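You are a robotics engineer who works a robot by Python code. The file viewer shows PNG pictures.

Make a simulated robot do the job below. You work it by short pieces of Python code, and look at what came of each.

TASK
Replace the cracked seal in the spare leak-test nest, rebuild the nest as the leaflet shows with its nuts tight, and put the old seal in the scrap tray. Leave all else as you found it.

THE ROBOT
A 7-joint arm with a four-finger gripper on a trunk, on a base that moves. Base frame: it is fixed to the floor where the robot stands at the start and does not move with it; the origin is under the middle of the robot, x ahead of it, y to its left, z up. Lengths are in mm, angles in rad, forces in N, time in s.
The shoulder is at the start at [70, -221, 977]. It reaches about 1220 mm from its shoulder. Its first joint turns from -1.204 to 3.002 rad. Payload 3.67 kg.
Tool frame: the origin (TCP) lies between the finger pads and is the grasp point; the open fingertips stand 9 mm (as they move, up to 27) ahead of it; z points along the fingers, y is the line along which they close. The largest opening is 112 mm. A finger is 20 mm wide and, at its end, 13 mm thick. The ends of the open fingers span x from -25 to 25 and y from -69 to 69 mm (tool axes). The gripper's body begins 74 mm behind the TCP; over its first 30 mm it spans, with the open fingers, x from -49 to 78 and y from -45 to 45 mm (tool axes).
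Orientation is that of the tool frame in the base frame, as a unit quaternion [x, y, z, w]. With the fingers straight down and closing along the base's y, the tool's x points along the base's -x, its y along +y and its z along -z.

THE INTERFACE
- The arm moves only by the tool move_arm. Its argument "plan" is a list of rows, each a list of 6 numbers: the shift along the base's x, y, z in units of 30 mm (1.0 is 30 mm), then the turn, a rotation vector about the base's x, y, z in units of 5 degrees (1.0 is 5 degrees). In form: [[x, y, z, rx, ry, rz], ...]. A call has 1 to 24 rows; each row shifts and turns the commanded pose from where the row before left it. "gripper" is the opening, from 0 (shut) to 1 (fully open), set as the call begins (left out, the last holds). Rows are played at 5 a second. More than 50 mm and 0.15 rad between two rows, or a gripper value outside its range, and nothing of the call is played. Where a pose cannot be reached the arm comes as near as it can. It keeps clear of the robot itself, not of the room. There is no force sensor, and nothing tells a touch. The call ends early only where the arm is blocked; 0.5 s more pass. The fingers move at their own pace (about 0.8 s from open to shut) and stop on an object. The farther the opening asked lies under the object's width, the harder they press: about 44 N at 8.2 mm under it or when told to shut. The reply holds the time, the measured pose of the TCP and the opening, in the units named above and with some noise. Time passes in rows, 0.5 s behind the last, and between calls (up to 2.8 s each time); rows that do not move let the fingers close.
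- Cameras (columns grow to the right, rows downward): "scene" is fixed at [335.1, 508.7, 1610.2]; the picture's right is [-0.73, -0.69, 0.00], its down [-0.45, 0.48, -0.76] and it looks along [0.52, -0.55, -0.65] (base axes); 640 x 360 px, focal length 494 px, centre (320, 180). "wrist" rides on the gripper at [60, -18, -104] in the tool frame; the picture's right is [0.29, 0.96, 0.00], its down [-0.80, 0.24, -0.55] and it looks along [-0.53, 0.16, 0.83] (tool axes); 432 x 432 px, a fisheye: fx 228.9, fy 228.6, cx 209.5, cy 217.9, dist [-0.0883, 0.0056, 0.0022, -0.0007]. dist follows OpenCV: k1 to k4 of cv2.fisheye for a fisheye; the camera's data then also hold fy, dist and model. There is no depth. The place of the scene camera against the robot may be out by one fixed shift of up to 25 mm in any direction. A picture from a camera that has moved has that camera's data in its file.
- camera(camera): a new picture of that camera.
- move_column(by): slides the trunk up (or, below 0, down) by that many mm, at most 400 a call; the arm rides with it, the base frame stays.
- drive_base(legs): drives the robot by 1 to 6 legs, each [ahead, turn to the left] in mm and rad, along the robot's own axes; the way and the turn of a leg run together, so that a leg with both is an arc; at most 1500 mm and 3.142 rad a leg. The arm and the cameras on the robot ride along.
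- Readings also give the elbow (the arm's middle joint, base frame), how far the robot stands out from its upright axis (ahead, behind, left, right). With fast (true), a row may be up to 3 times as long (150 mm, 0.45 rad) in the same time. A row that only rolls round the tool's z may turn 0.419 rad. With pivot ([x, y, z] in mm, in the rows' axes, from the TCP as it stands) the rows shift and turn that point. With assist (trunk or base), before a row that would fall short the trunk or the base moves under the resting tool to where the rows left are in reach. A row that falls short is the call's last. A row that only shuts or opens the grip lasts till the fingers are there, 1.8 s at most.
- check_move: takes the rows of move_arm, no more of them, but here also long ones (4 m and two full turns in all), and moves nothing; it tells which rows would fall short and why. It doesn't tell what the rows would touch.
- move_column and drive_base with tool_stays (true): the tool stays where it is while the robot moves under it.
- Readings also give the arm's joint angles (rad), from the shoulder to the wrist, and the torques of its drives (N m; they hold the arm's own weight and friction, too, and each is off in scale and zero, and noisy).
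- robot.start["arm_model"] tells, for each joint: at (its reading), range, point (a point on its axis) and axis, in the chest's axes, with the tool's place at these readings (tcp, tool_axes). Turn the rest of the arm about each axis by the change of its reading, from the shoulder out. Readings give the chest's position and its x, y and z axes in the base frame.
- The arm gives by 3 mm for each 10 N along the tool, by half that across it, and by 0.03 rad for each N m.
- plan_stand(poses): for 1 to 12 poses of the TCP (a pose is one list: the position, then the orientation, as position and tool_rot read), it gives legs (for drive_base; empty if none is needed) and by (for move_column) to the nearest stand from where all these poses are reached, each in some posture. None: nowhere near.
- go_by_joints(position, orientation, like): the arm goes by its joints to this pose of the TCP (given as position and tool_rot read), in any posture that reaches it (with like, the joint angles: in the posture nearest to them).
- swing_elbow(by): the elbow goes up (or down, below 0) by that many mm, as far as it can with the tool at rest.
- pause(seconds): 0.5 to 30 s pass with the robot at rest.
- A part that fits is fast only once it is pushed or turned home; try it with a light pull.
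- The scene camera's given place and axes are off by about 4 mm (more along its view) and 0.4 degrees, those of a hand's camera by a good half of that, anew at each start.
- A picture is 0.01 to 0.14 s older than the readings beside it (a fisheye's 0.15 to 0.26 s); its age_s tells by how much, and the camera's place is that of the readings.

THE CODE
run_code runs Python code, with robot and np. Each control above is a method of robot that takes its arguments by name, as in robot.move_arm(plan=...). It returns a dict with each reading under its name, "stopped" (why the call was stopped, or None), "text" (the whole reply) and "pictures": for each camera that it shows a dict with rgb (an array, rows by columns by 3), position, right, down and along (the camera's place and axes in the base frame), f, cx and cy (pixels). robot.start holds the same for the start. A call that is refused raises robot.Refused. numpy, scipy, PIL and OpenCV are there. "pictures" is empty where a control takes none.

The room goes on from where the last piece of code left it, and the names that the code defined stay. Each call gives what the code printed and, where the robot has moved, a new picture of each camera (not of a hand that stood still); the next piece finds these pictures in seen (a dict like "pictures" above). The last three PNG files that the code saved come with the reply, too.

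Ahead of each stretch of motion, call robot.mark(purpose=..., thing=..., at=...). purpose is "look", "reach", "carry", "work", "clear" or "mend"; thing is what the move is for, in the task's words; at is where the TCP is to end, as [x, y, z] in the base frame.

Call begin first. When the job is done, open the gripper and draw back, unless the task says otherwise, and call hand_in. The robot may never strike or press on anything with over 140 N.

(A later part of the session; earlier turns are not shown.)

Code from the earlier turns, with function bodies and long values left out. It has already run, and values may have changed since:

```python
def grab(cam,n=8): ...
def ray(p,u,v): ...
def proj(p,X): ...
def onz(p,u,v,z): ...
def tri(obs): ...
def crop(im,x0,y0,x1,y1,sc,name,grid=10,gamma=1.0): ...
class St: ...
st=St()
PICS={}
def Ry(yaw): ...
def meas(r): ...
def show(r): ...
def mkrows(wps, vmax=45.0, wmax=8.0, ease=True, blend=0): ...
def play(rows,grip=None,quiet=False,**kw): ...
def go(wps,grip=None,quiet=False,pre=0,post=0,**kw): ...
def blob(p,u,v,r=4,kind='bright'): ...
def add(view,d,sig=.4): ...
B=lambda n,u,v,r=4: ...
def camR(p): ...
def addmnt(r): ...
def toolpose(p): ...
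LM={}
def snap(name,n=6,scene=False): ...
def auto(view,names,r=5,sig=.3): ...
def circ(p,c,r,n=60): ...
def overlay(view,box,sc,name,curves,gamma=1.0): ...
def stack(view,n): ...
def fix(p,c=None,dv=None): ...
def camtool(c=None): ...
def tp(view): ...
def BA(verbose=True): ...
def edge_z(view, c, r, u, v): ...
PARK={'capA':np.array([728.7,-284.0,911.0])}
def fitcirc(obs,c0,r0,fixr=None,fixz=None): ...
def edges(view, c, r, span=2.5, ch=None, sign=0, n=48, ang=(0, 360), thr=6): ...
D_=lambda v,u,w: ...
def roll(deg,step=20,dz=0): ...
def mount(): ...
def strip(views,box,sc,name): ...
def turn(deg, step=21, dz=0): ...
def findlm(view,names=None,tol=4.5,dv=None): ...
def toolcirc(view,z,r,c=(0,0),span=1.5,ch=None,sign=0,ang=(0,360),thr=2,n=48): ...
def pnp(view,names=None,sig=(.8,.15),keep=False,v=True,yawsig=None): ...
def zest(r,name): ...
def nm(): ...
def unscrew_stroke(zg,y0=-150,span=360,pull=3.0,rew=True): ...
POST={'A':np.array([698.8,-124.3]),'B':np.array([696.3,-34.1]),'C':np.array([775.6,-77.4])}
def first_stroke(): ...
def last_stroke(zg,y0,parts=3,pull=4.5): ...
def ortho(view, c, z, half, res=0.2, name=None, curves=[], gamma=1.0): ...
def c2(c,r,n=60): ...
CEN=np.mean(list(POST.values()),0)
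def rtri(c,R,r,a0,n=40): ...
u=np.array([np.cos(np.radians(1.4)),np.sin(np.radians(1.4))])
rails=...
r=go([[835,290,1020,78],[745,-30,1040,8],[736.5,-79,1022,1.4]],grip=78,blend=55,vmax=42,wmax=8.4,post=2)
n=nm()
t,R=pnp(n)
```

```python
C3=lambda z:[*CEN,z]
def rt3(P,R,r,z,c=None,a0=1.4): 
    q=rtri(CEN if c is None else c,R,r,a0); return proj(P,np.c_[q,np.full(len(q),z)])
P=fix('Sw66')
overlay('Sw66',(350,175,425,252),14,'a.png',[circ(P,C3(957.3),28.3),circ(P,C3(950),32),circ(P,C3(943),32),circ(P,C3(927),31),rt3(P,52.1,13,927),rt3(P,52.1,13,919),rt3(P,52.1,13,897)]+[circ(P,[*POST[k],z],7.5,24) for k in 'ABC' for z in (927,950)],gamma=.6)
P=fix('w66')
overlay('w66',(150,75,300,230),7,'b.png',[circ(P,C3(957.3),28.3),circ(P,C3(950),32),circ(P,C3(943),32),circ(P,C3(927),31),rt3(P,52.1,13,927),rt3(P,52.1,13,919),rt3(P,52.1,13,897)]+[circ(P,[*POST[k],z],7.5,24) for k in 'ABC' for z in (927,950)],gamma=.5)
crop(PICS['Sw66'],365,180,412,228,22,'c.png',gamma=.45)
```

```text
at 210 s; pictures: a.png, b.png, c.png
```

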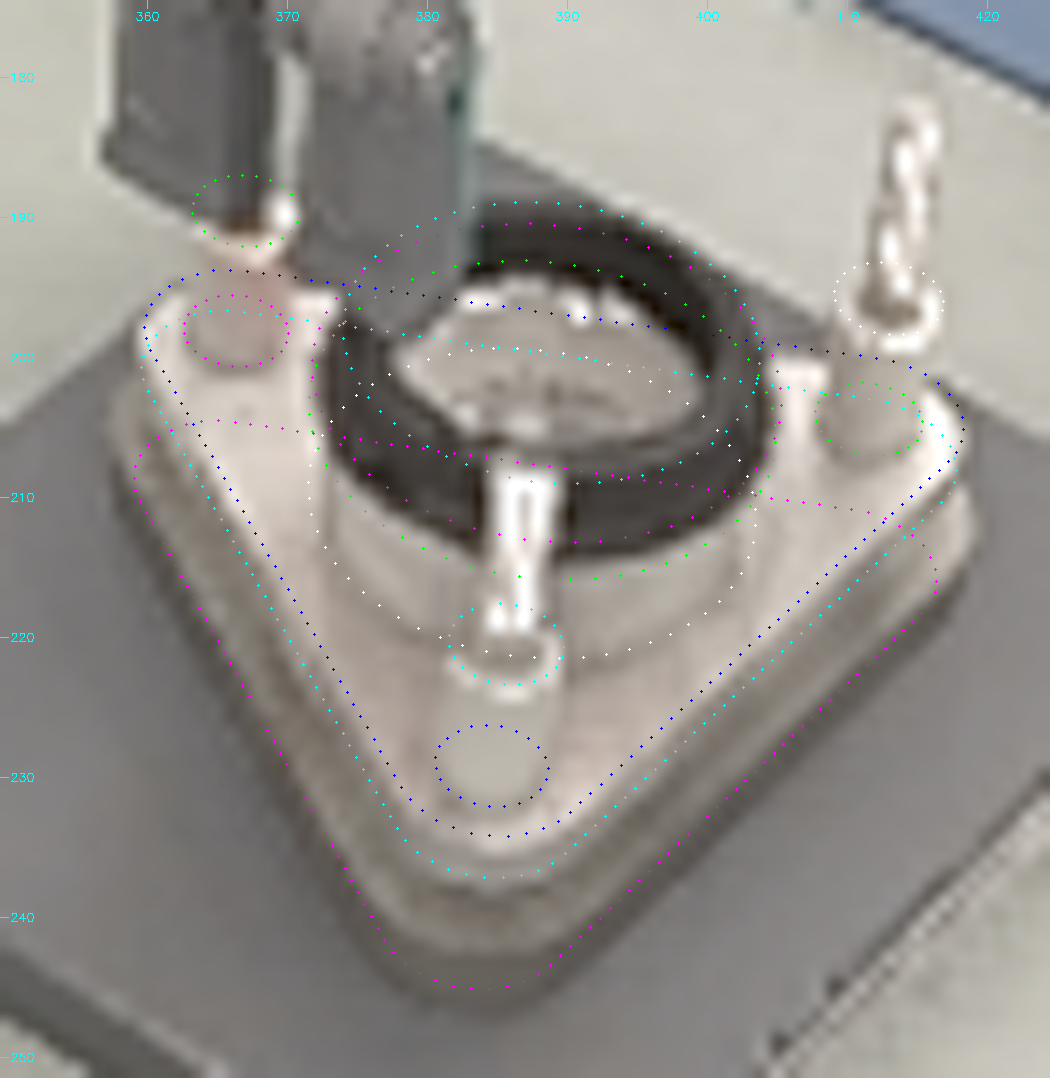

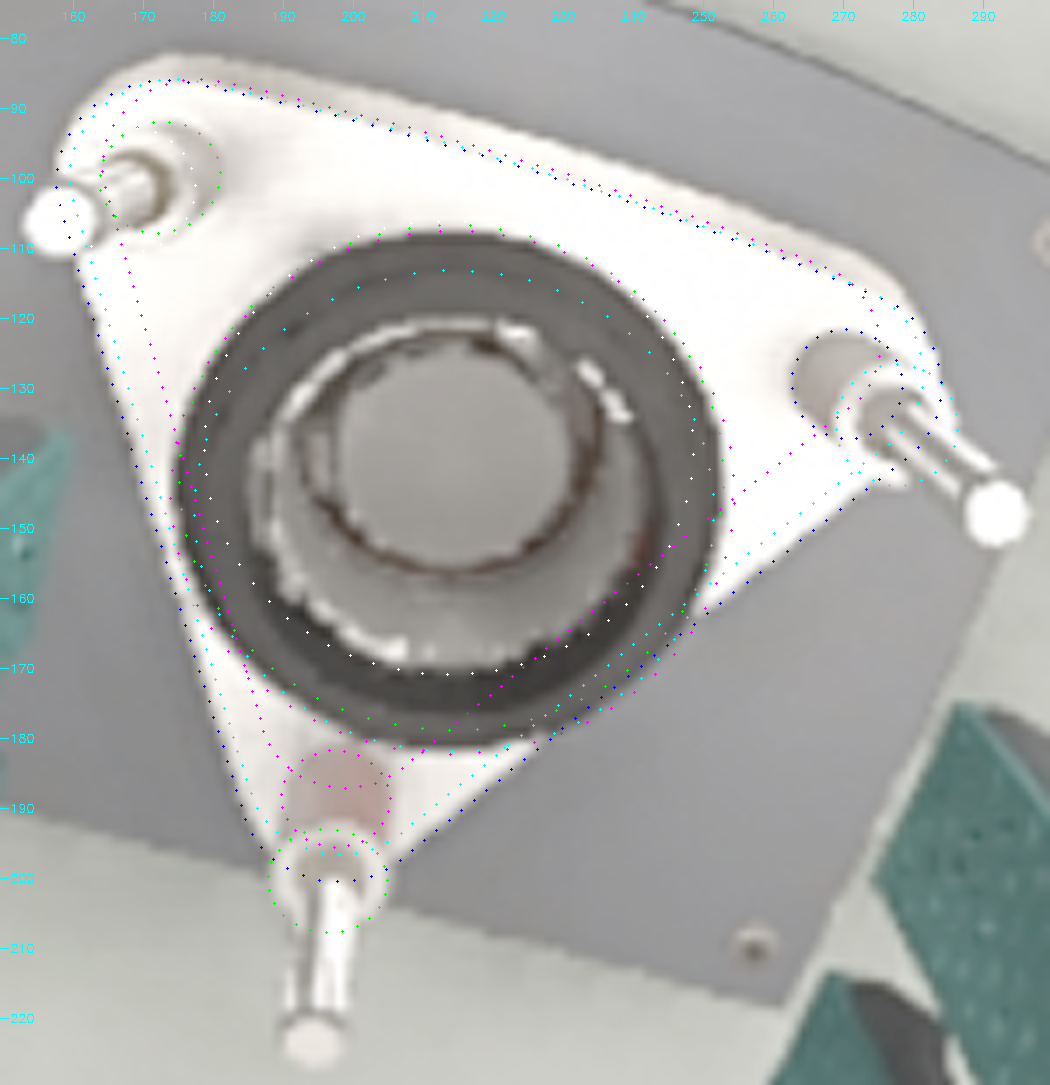

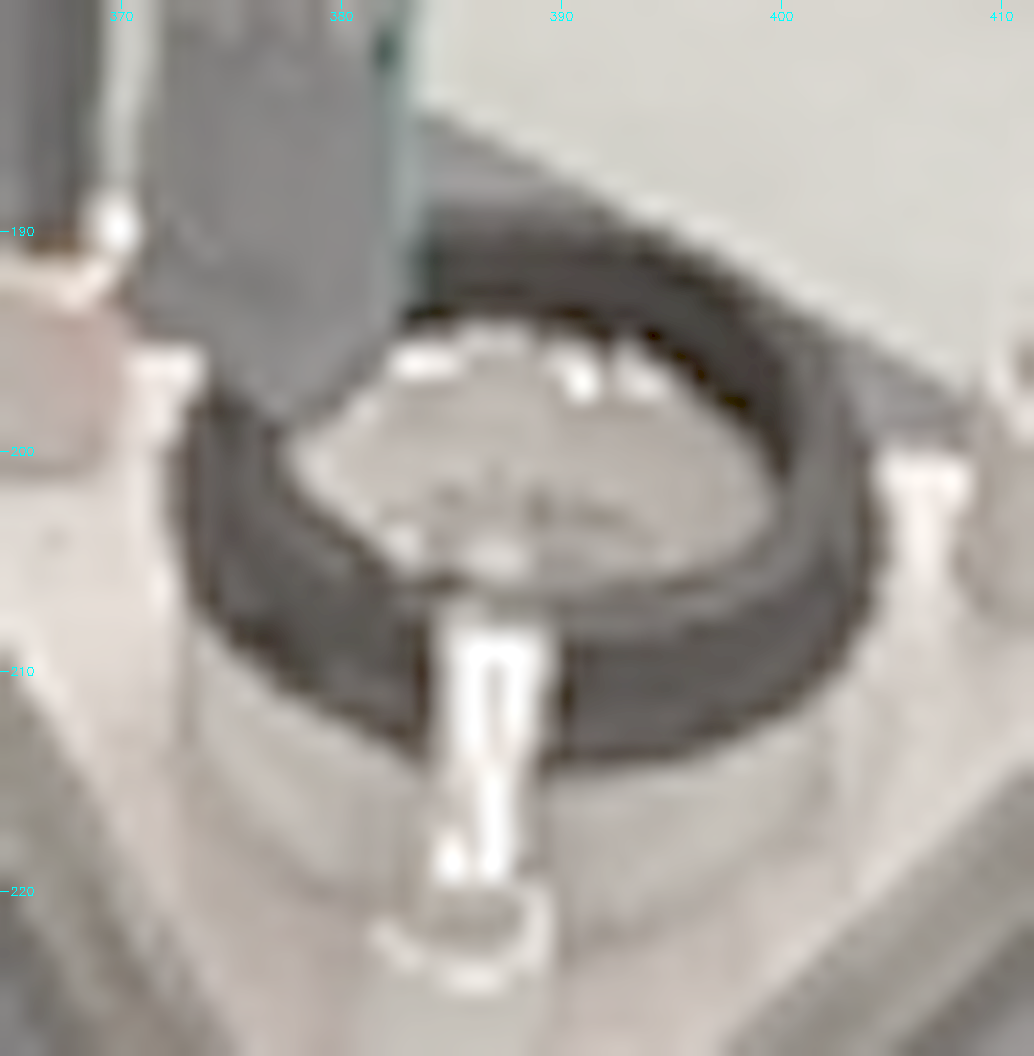

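```python
GR=CEN+14*u
r=go([[736.3,-80.6,1000,1.2],[736.3,-80.6,976,1.2]],grip=72,vmax=14,post=1)
n=nm();snap(n,3); t,R=pnp(n); print(t[:2]-GR)
assert np.abs(t[:2]-GR).max()<2.5
d=np.r_[GR-t[:2],975.5-t[2]]*.7
r=play([[*(d/30),0,0,0]]+[[0]*6]*2,grip=49)
n=nm();snap(n,scene=True); t,R=pnp(n); print(n); VRG=n; TRG=(t,R)
crop(PICS[n],120,90,320,260,5,'a.png',gamma=.6); crop(PICS['S'+n],350,165,430,245,12,'b.png',gamma=.6)
```

```text
t 211.8 cmd [736.3 -80.6 976. ] yaw 1.2 dp [0.5 0.4 1.7] drot [ 0.   -0.23 -0.05] w 72.1 q7 0.833 tq [41.6, -0.92, 14.92, -10.18, 0.1, 0.06, -0.05] 
w67 tool(cam) [738.48 -79.12 976.29] -cmd [2.18 1.48 0.29] rot [ 0.11 -0.24 -0.02]
w67 pnp [737.39 -79.11 976.52] -cmd [1.09 1.49 0.52] rot [ 0.13 -0.14  0.03] dev [-1.08  0.01  0.23  0.02  0.1   0.05] n 6 rms 0.20
[-0.17 -0.85]
t 212.7 cmd [736.42 -80.01 975.29] yaw 1.2 dp [0.18 0.01 2.21] drot [ 0.12 -0.23 -0.05] w 54.2 q7 0.834 tq [41.15, -0.25, 14.52, -9.47, 0.21, 0.0, -0.07] 
w68 tool(cam) [738.21 -78.98 976.14] -cmd [1.79 1.03 0.85] rot [ 0.21 -0.25 -0.06]
w68 pnp [737.34 -79.02 975.9 ] -cmd [0.92 0.98 0.61] rot [ 0.18 -0.22  0.01] dev [-0.87 -0.05 -0.24 -0.03  0.03  0.07] n 5 rms 0.05
w68
at 213 s; pictures: scene, wrist, a.png, b.png
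```

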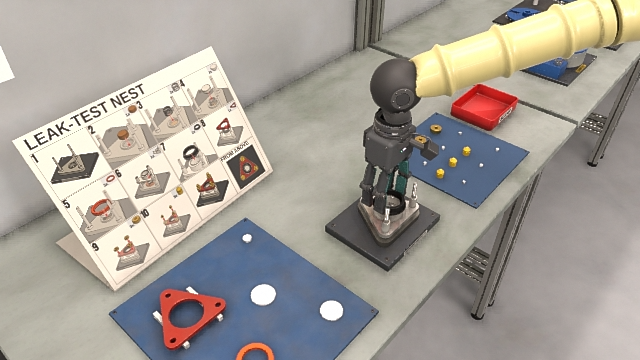

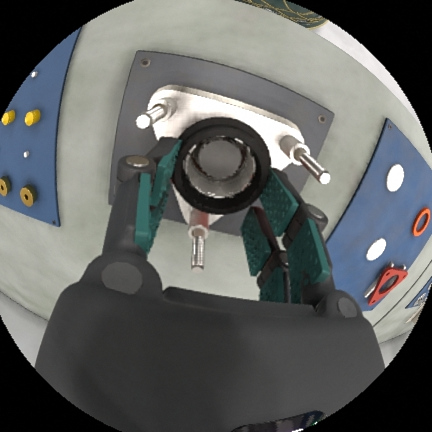

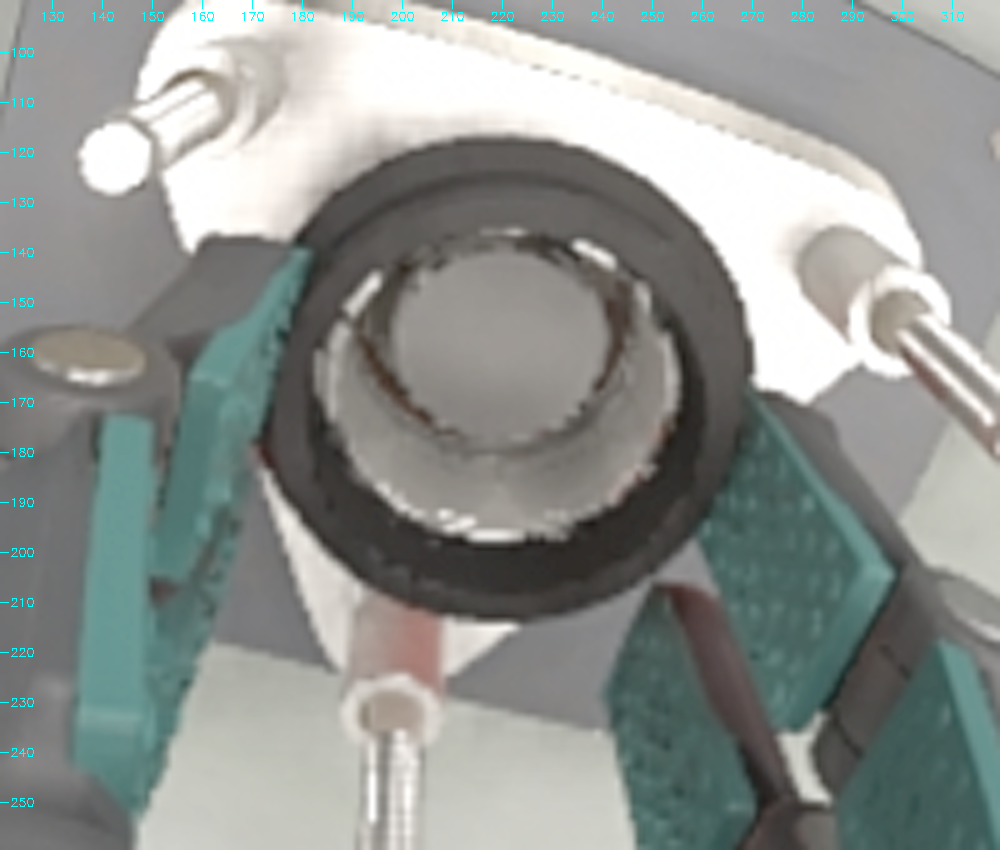

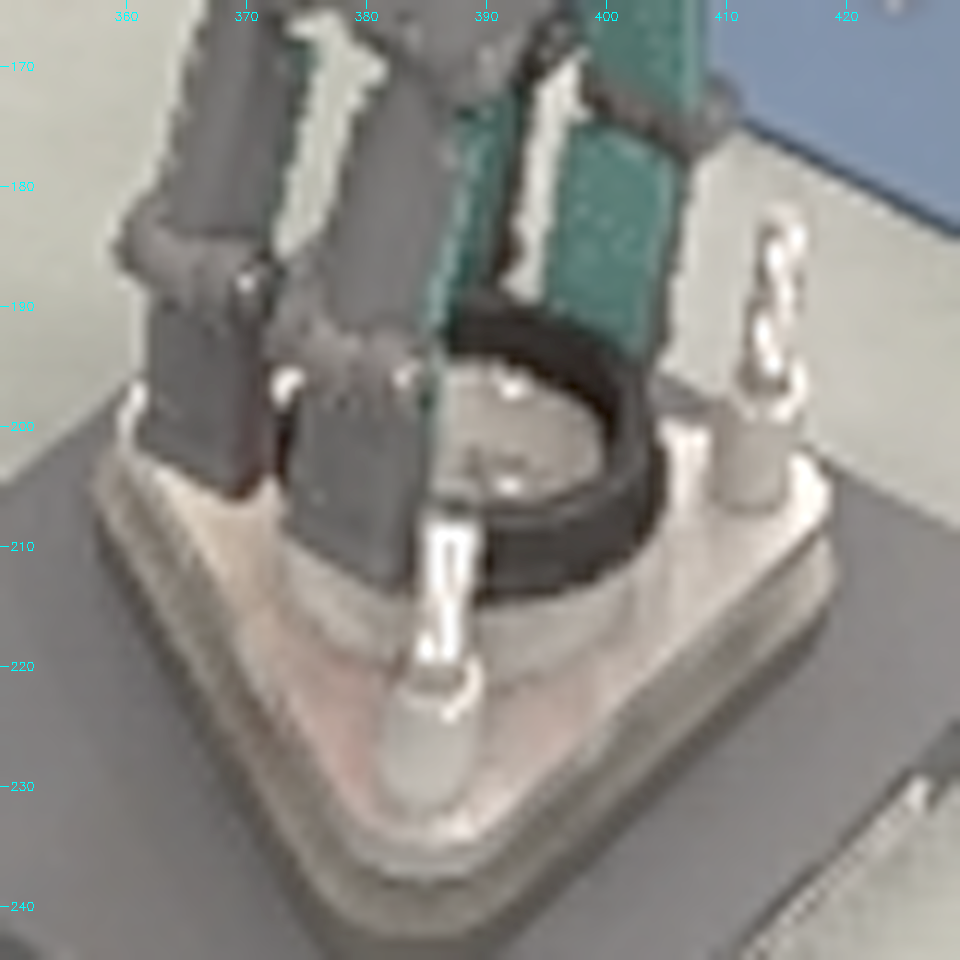

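```python
robot.mark(purpose='carry',thing='black ring',at=[737.4,-78.8,1030])
r=go([736.4,-80.0,992,1.2],vmax=5)
n=nm();snap(n,scene=True); t,R=pnp(n); print(n)
crop(PICS[n],120,90,320,260,5,'a.png',gamma=.6); crop(PICS['S'+n],350,165,430,245,12,'b.png',gamma=.6)
```

```text
t 214.0 cmd [736.4 -80.  992. ] yaw 1.2 dp [-0.5  0.4  0.3] drot [ 0.12 -0.23 -0.05] w 54.2 q7 0.824 tq [41.67, -1.25, 14.83, -10.51, 0.06, -0.13, -0.07] 
w69 tool(cam) [736.36 -79.36 992.16] -cmd [-0.04  0.64  0.16] rot [ 0.11 -0.02  0.03]
w69 pnp [736.14 -79.58 990.7 ] -cmd [-0.26  0.42 -1.3 ] rot [ 0.16 -0.11 -0.01] dev [-0.22 -0.22 -1.46  0.06 -0.09 -0.04] n 7 rms 0.15
w69
at 214 s; pictures: scene, wrist, a.png, b.png
```

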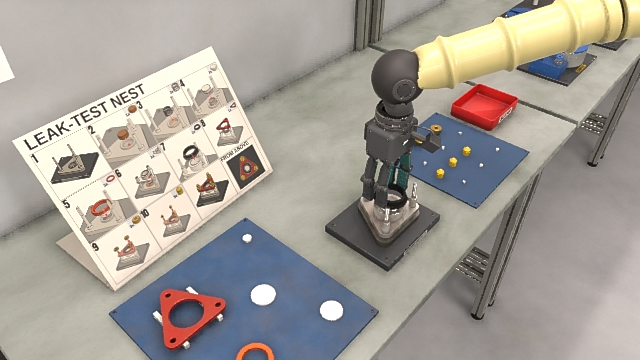

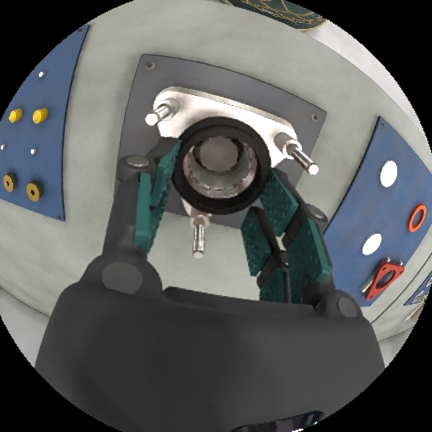

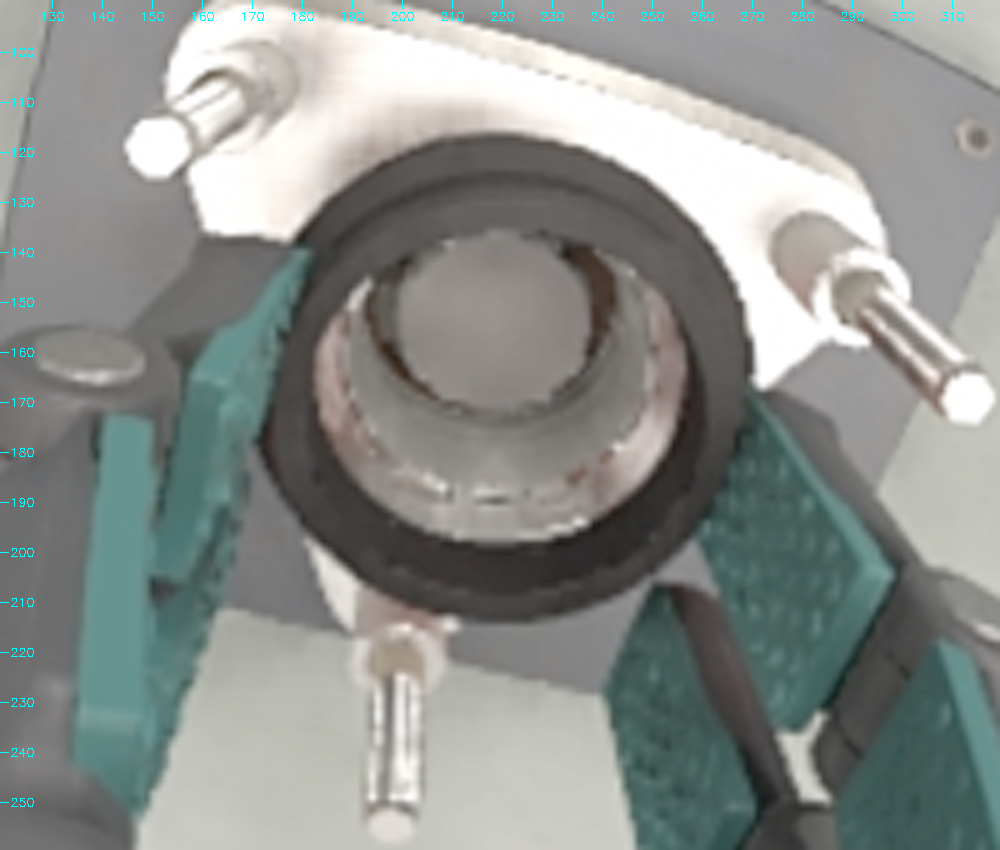

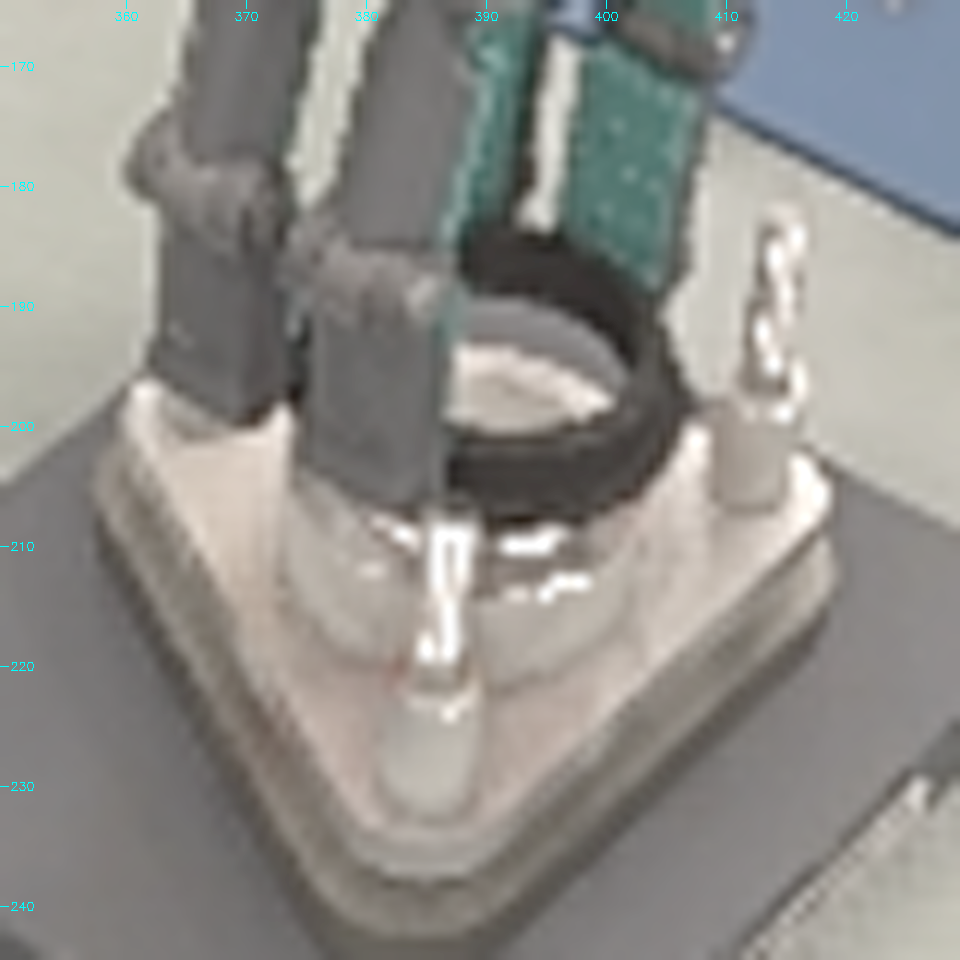

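```python
RG_in=TRG[1].inv().apply(np.r_[CEN,950]-TRG[0]); print(RG_in)
tg=LM['d2'][:2]+13.8*u
robot.mark(purpose='carry',thing='black ring',at=[*tg,915])
r=go([[736.4,-80,1040,1.2],[700,70,1030,1.2],[tg[0]-1,tg[1]-1,975,1.2],[tg[0]-1,tg[1]-1,930,1.2]],blend=28,vmax=36,post=2)
print(r['joint angles'],r['elbow'])
n=nm();snap(n,scene=True); t,R=pnp(n); print(n); VB0=n
c=t+R.apply(RG_in); print(c,LM['d2'])
ortho(n,LM['d2'],887.5,50,.12,'a.png',[c2(LM['d2'],21),c2(c,23.3)],gamma=.7)
P=fix('S'+n)
overlay('S'+n,(350,175,425,252),14,'b.png',[circ(P,C3(946),30),circ(P,C3(926),30),circ(P,C3(946),20.5)],gamma=1.2)
```

```text
[13.86  0.64 25.85]
t 217.0 cmd [680.63 144.69 930.  ] yaw 1.2 dp [-0.13  1.31  0.6 ] drot [ 0.12 -0.23 -0.05] w 54.2 q7 1.072 tq [42.78, 10.82, 12.97, -10.51, 0.08, -0.01, 0.04] 
[2.361, 0.091, 0.932, 1.649, -0.731, -1.131, 1.072] [452.4, -241.3, 1331.0]
w70 tool(cam) [681.77 145.85 929.82] -cmd [ 1.14  1.15 -0.18] rot [ 0.17 -0.25  0.02]
w70 pnp [681.52 145.56 930.54] -cmd [0.89 0.87 0.54] rot [ 0.11 -0.3   0.06] dev [-0.26 -0.28  0.72 -0.06 -0.05  0.05] n 3 rms 0.22
w70
[667.78 145.95 904.62] [667.83 145.36 887.27]
at 217 s; pictures: scene, wrist, a.png, b.png
```

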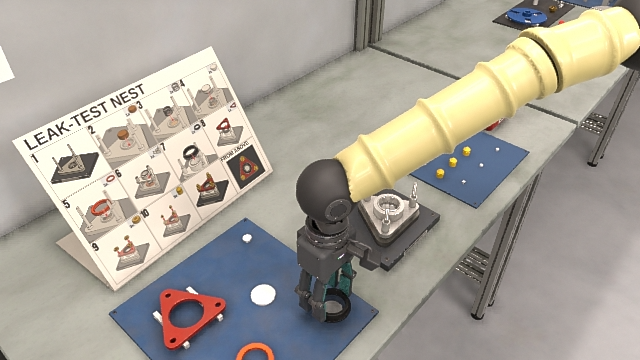

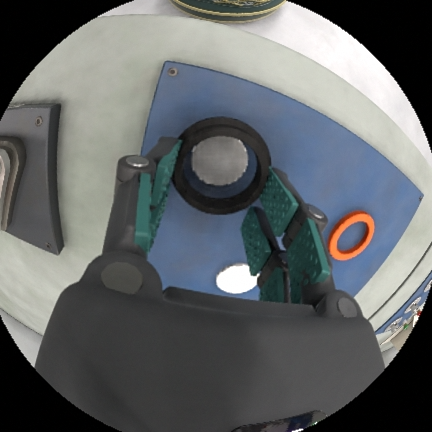

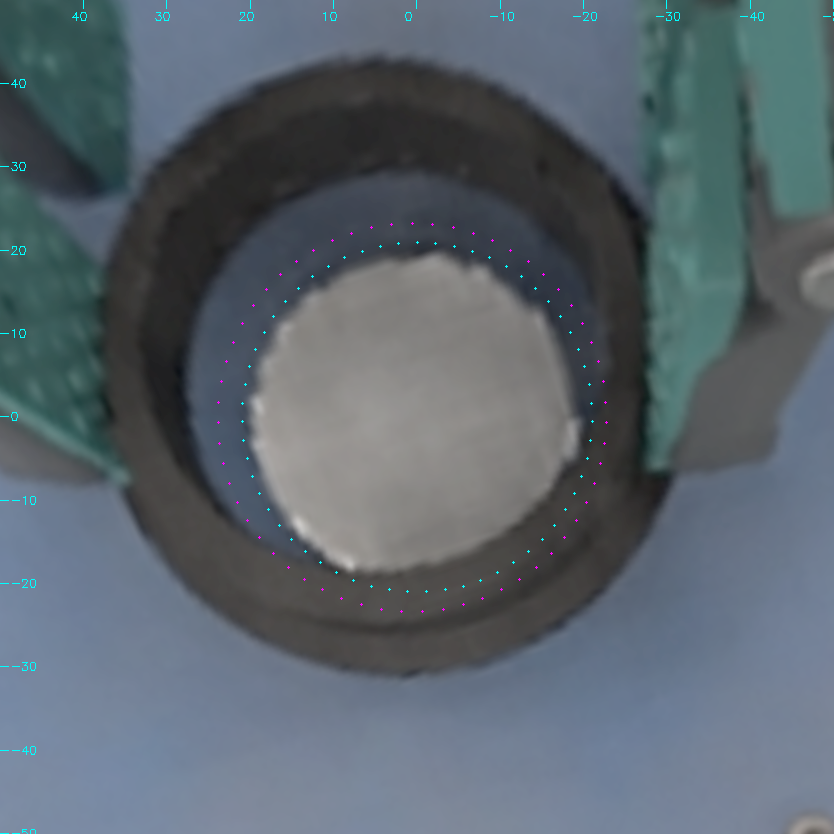

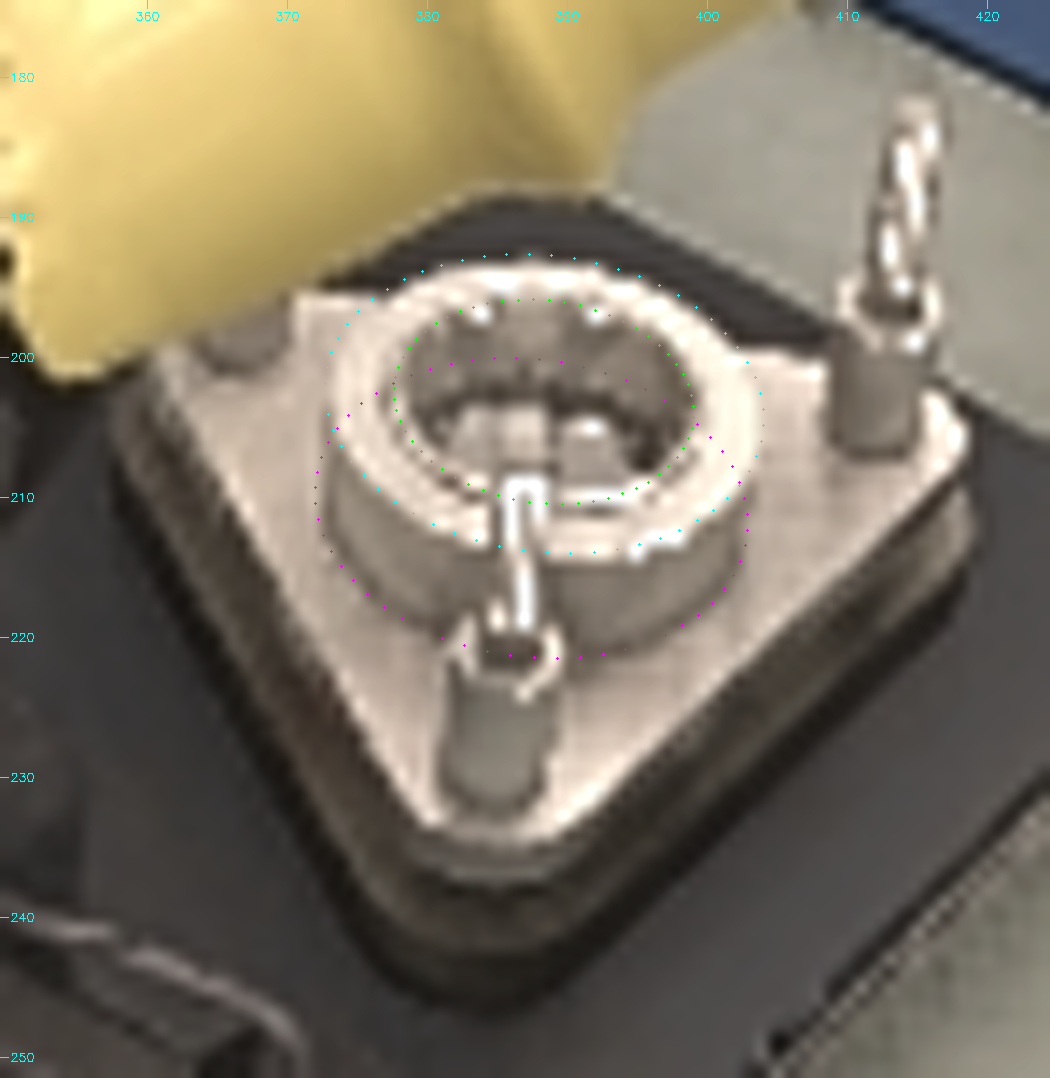

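```python
r=go([st.p[0],st.p[1]-.3,914.3,1.2],vmax=5,post=1)
n=nm();snap(n,3); t,R=pnp(n); PARK['ring']=t; PARK['ring_cmd']=st.p.copy(); crop(PICS[n],120,90,320,260,4,'a.png',gamma=.6)
assert t[2]<918.5
robot.mark(purpose='clear',thing='black ring',at=[t[0],t[1],950])
r=go([st.p[0],st.p[1],950,1.2],grip=74,pre=1,vmax=20)
n=nm();snap(n,3); PARK['ring_view']=n; crop(PICS[n],120,90,320,260,4,'b.png',gamma=.6)
robot.mark(purpose='reach',thing='housing',at=[737.5,-78.3,953])
r=go([[688,120,1025,1.2],[730,-50,1035,1.2],[736.3,-80.2,1018,1.2]],blend=45,vmax=42,post=2)
n=nm();snap(n,scene=True); t,R=pnp(n); print(n)
P=fix(n)
overlay(n,(150,75,300,230),7,'c.png',[circ(P,C3(945),29.5),circ(P,C3(947),22),circ(P,C3(947),20),rt3(P,52.1,13,926)]+[circ(P,[*POST[k],z],7.5,24) for k in 'ABC' for z in (949.5,)],gamma=1.5)
```

```text
t 218.3 cmd [680.63 144.39 914.3 ] yaw 1.2 dp [-1.33  0.91  2.2 ] drot [ 0.12 -0.34 -0.17] w 54.2 q7 1.077 tq [39.38, 10.7, 12.71, -8.69, 0.21, 0.02, -0.02] 
w71 tool(cam) [680.9  146.87 916.3 ] -cmd [0.27 2.47 2.  ] rot [ 0.24 -0.21  0.02]
w71 pnp [680.6  146.88 916.36] -cmd [-0.03  2.49  2.06] rot [ 0.23 -0.21  0.  ] dev [-0.3   0.01  0.06 -0.   -0.01 -0.02] n 2 rms 0.03
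t 219.7 cmd [680.63 144.39 950.  ] yaw 1.2 dp [0.57 0.41 1.5 ] drot [-0.    0.23 -0.05] w 74.5 q7 1.056 tq [41.4, 11.14, 12.84, -11.69, 0.18, 0.05, 0.0] 
w72 tool(cam) [682.89 145.5  951.66] -cmd [2.26 1.11 1.66] rot [-0.11  0.19 -0.02]
t 221.8 cmd [ 736.3  -80.2 1018. ] yaw 1.2 dp [-0.8  1.9  0.9] drot [ 0.11  0.12 -0.05] w 74.5 q7 0.813 tq [41.73, -1.07, 15.07, -10.98, 0.07, -0.07, 0.01] 
w73 tool(cam) [ 736.92  -79.14 1018.68] -cmd [0.62 1.06 0.68] rot [0.16 0.17 0.05]
w73 pnp [ 736.83  -78.   1018.69] -cmd [0.53 2.2  0.69] rot [0.31 0.21 0.07] dev [-0.09  1.14  0.01  0.15  0.05  0.02] n 10 rms 0.11
w73
at 222 s; pictures: scene, wrist, a.png, b.png, c.png
```

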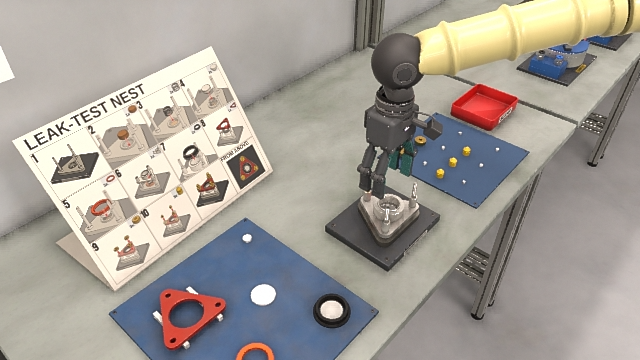

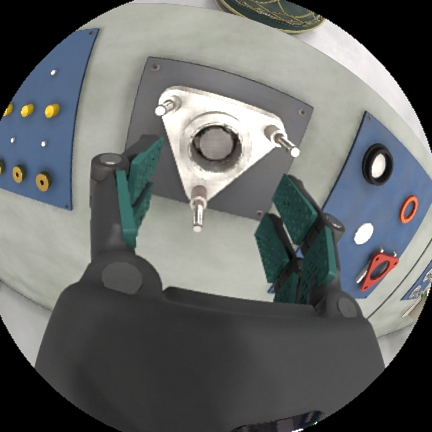

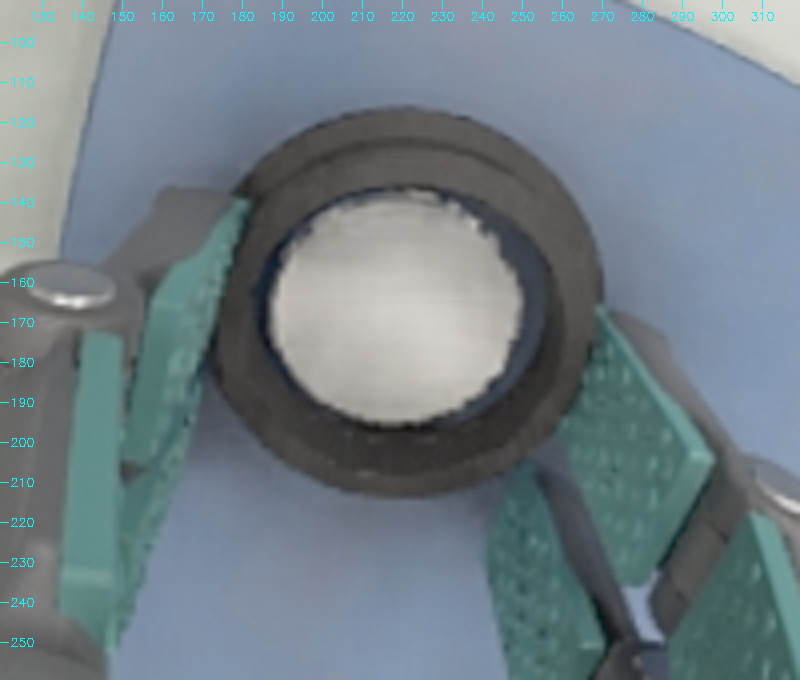

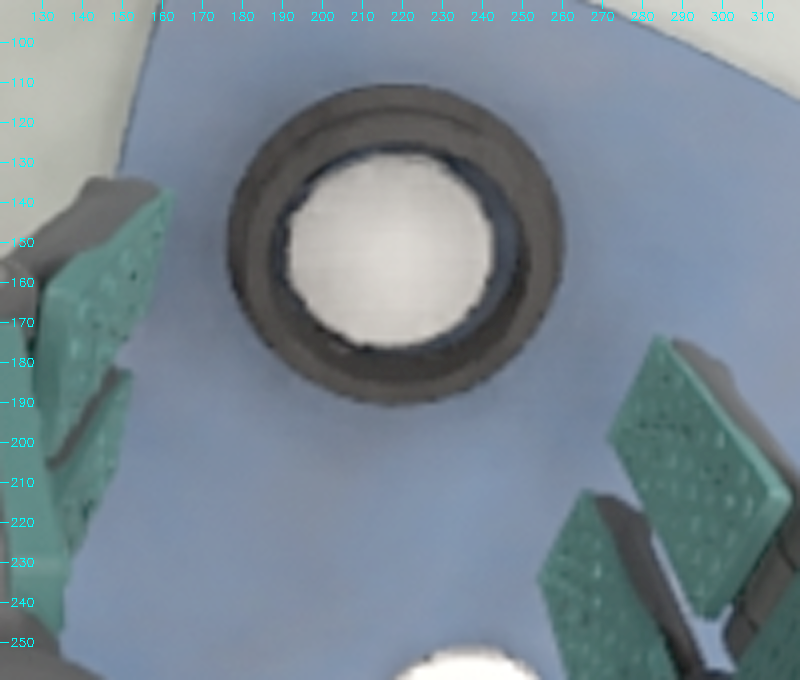

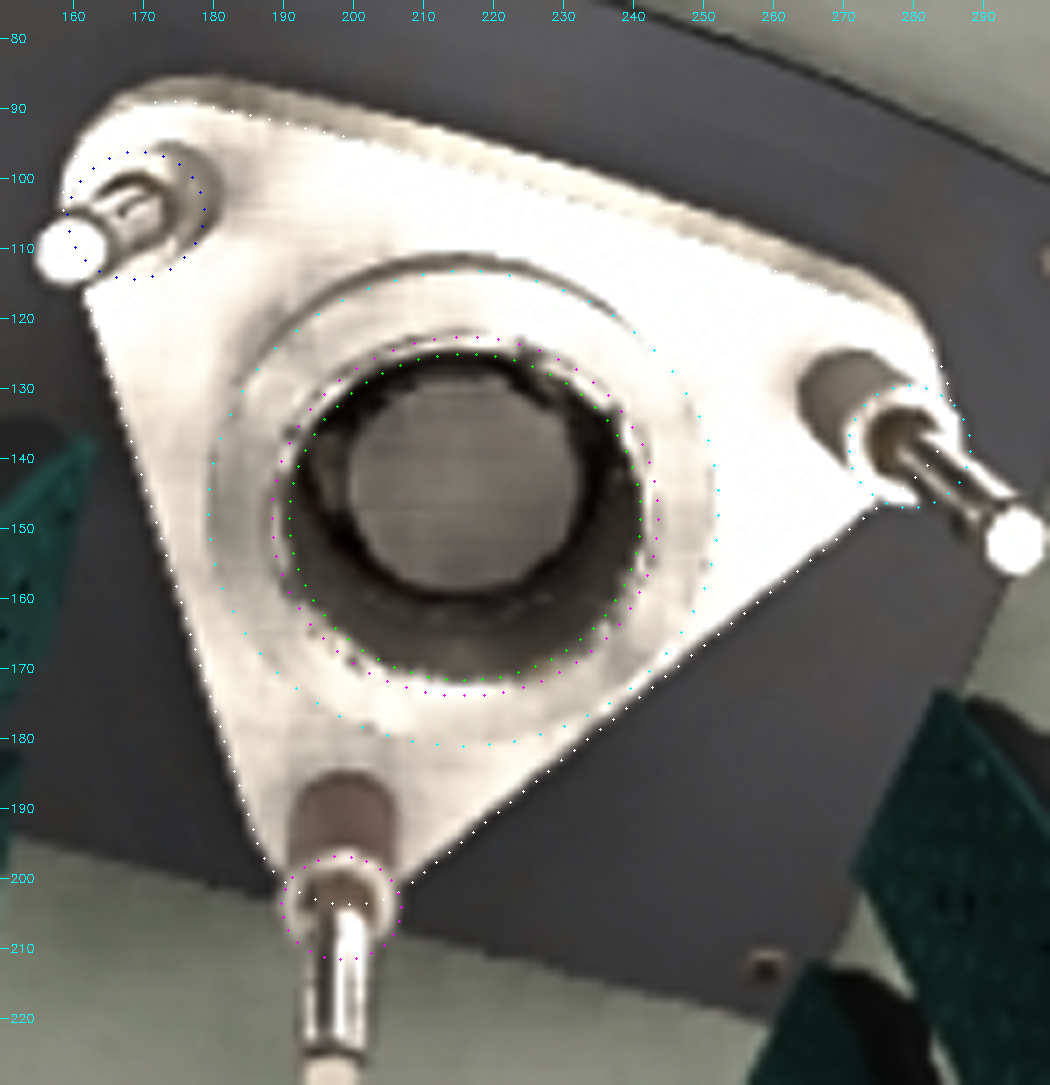

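```python
r=go([[736.9,-80.0,990,1.3],[736.9,-80.0,953.5,1.3]],vmax=16,post=1)
n=nm();snap(n,3); t,R=pnp(n); print(t[:2]-GR)
assert np.abs(t[:2]-GR).max()<2.5
d=np.r_[GR-t[:2],953.5-t[2]]*.7
r=play([[*(d/30),0,0,0]]+[[0]*6]*2,grip=47)
n=nm();snap(n,scene=True); t,R=pnp(n); print(n); VHS=n; THS=(t,R)
crop(PICS[n],110,90,350,290,4.5,'a.png',gamma=1.3)
assert 55<r['grip_width']<61
robot.mark(purpose='carry',thing='housing',at=[737.5,-78.3,1036])
r=go([st.p[0],st.p[1],970,1.3],vmax=4,post=1)
n=nm();snap(n,scene=True); t,R=pnp(n); print(n)
crop(PICS[n],110,90,350,290,4.5,'b.png',gamma=1.3); crop(PICS['S'+n],350,165,430,250,12,'c.png',gamma=.8)
```

```text
t 223.4 cmd [736.9 -80.  953.5] yaw 1.3 dp [-1.8  2.2  1.3] drot [ 0.11  0.12 -0.15] w 74.5 q7 0.843 tq [41.99, 0.33, 15.33, -9.94, 0.05, 0.14, 0.01] 
w74 tool(cam) [737.77 -78.57 954.27] -cmd [0.87 1.43 0.77] rot [ 0.07  0.15 -0.1 ]
w74 pnp [736.91 -78.19 956.19] -cmd [0.01 1.81 2.69] rot [ 0.05  0.11 -0.04] dev [-0.86  0.38  1.92 -0.02 -0.04  0.06] n 4 rms 0.15
[-0.65  0.07]
t 224.0 cmd [737.36 -80.05 951.62] yaw 1.3 dp [-1.56  2.55  1.18] drot [ 0.11  0.   -0.15] w 57.9 q7 0.843 tq [42.01, -0.92, 15.16, -9.48, 0.35, -0.21, 0.01] 
w75 tool(cam) [738.03 -77.57 953.88] -cmd [0.68 2.48 2.26] rot [ 0.08  0.05 -0.04]
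w75 pnp [738.03 -78.14 952.79] -cmd [0.67 1.91 1.17] rot [ 0.21  0.07 -0.03] dev [-0.01 -0.57 -1.09  0.13  0.02  0.01] n 4 rms 0.18
w75
t 225.5 cmd [737.36 -80.05 970.  ] yaw 1.3 dp [-0.56  1.15  1.5 ] drot [ 0.11  0.   -0.15] w 57.9 q7 0.838 tq [44.25, -1.18, 15.84, -10.69, 0.26, -0.09, 0.0] 
w76 tool(cam) [738.73 -78.06 969.62] -cmd [ 1.38  1.99 -0.38] rot [ 0.07  0.   -0.11]
w76 pnp [737.72 -78.62 969.78] -cmd [ 0.37  1.43 -0.22] rot [ 0.11  0.08 -0.04] dev [-1.01 -0.56  0.16  0.04  0.08  0.07] n 4 rms 0.14
w76
at 226 s; pictures: scene, wrist, a.png, b.png, c.png
```

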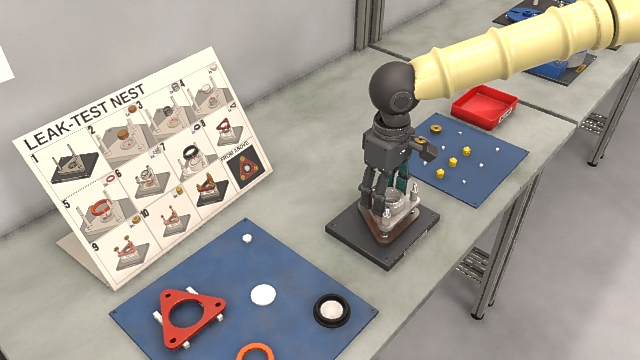

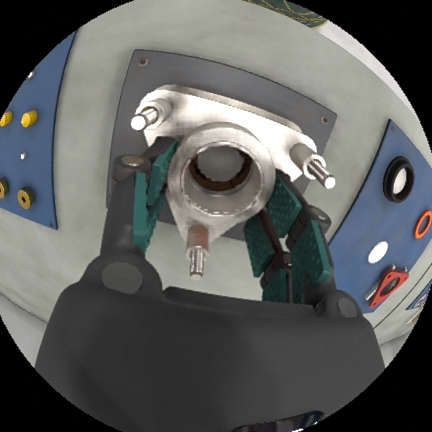

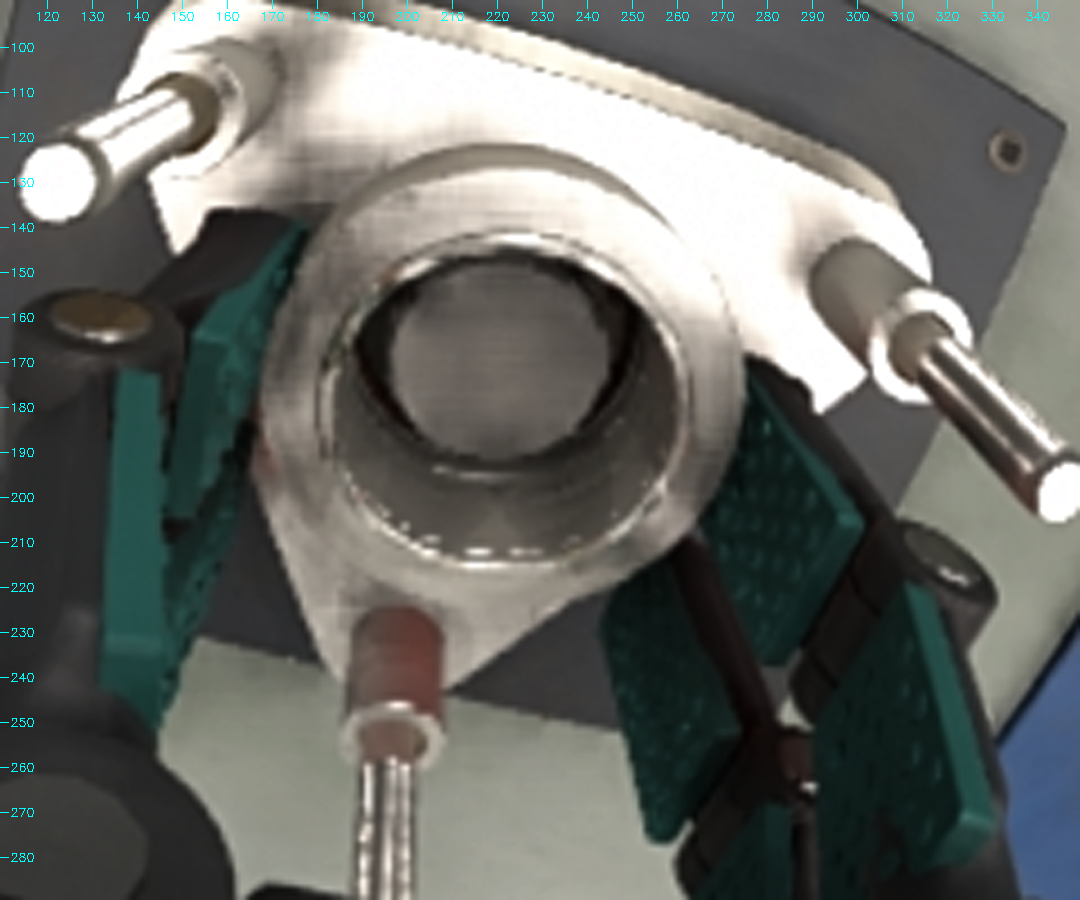

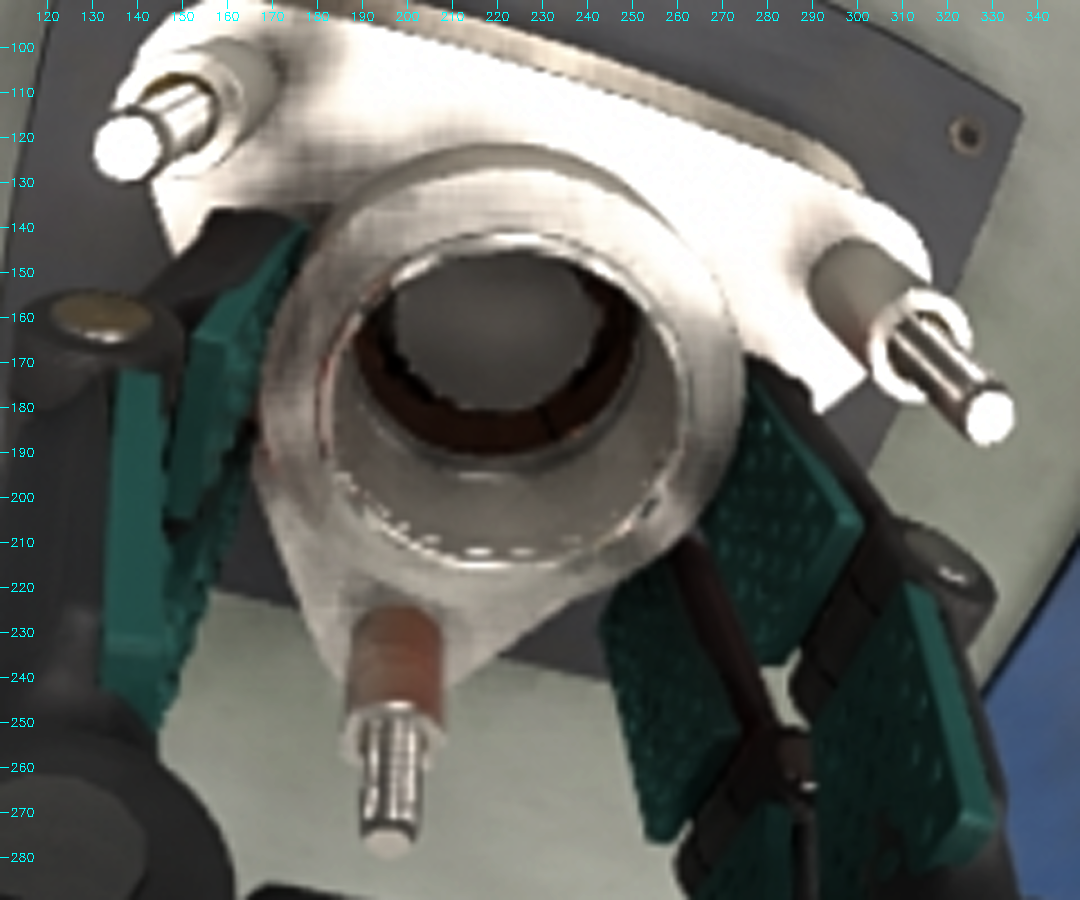

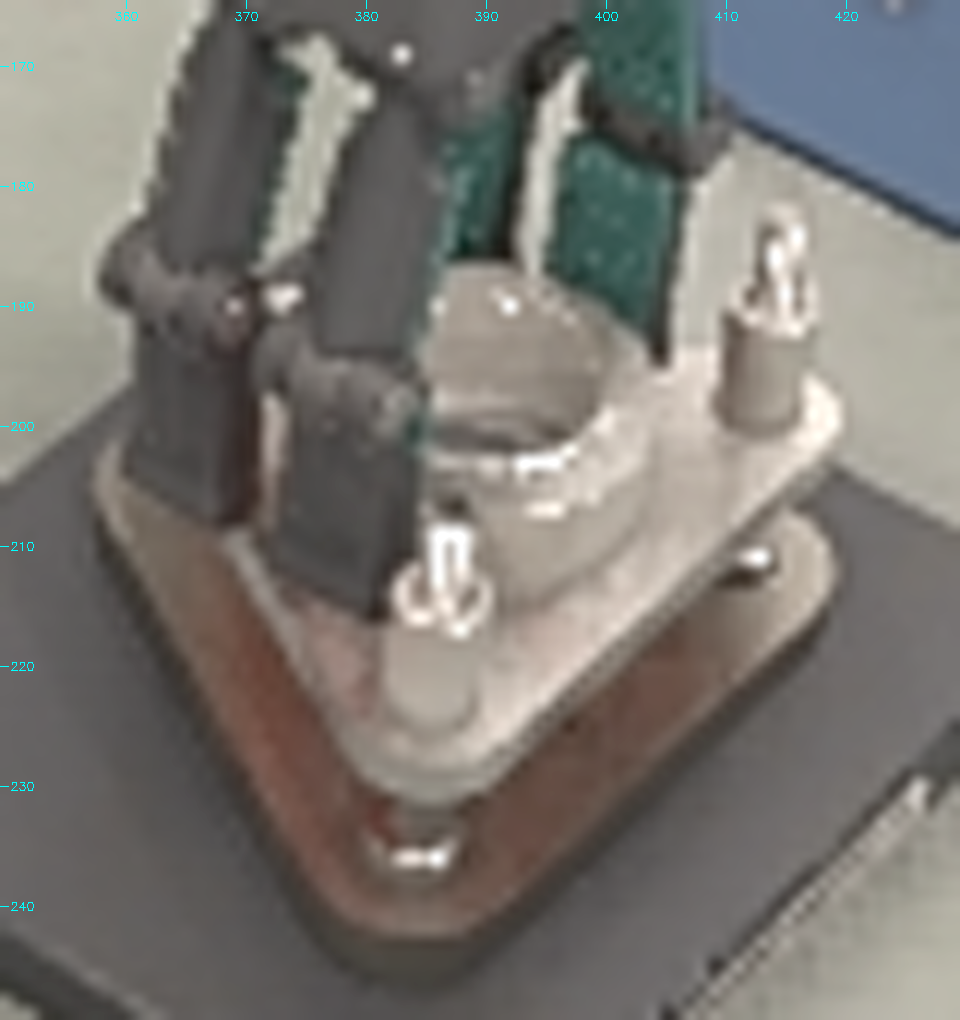

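```python
r=go([st.p[0],st.p[1],1036,1.3],vmax=11,post=1)
n=nm();snap(n,scene=True); t,R=pnp(n); print(n); VHS2=n
crop(PICS[n],110,70,350,290,4.5,'a.png',gamma=1.3); crop(PICS['S'+n],350,150,430,250,11,'b.png',gamma=.8)
assert t[2]>1033
HS_in=THS[1].inv().apply(np.r_[CEN,918]-THS[0]); print(HS_in)
tg=LM['d1'][:2]+14.4*u
r=go([[740,-60,1042,1.3],[785,170,1030,1.3],[tg[0]-1,tg[1]-1,985,1.3],[tg[0]-1,tg[1]-1,940,1.3]],blend=35,vmax=33,post=2)
print(r['joint angles'],r['elbow'])
n=nm();snap(n,scene=True); t,R=pnp(n); print(n)
c=t+R.apply(HS_in); print(c,LM['d1'])
crop(PICS[n],0,0,432,432,2.4,'c.png')
```

```text
t 227.5 cmd [ 737.36  -80.05 1036.  ] yaw 1.3 dp [-1.56 -0.35  0.4 ] drot [ 0.11  0.   -0.15] w 57.9 q7 0.803 tq [43.04, -1.14, 15.12, -11.03, 0.04, 0.06, -0.03] 
w77 tool(cam) [ 737.76  -78.05 1036.24] -cmd [0.4  2.   0.24] rot [ 0.09 -0.01 -0.12]
w77 pnp [ 737.34  -79.07 1036.35] -cmd [-0.01  0.97  0.35] rot [ 0.12  0.05 -0.1 ] dev [-0.41 -1.02  0.11  0.03  0.05  0.02] n 9 rms 0.10
w77
[14.43 -0.27 34.8 ]
t 230.4 cmd [789.67 202.66 940.  ] yaw 1.3 dp [-1.57  2.74  0.7 ] drot [ 0.11  0.   -0.15] w 57.9 q7 0.93 tq [50.52, 13.91, 13.44, -12.7, 0.26, -0.09, -0.09] 
[2.218, -0.054, 0.939, 1.246, -0.709, -1.286, 0.93] [497.2, -164.8, 1271.8]
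w78 tool(cam) [789.31 203.26 941.25] -cmd [-0.36  0.59  1.25] rot [ 0.15  0.   -0.03]
w78 pnp [789.45 204.11 940.19] -cmd [-0.22  1.45  0.19] rot [ 0.28  0.   -0.01] dev [ 0.14  0.85 -1.06  0.14 -0.    0.02] n 1 rms 0.16
w78
[775.03 203.69 905.38] [776.27 203.31 887.32]
at 230 s; pictures: scene, wrist, a.png, b.png, c.png
```

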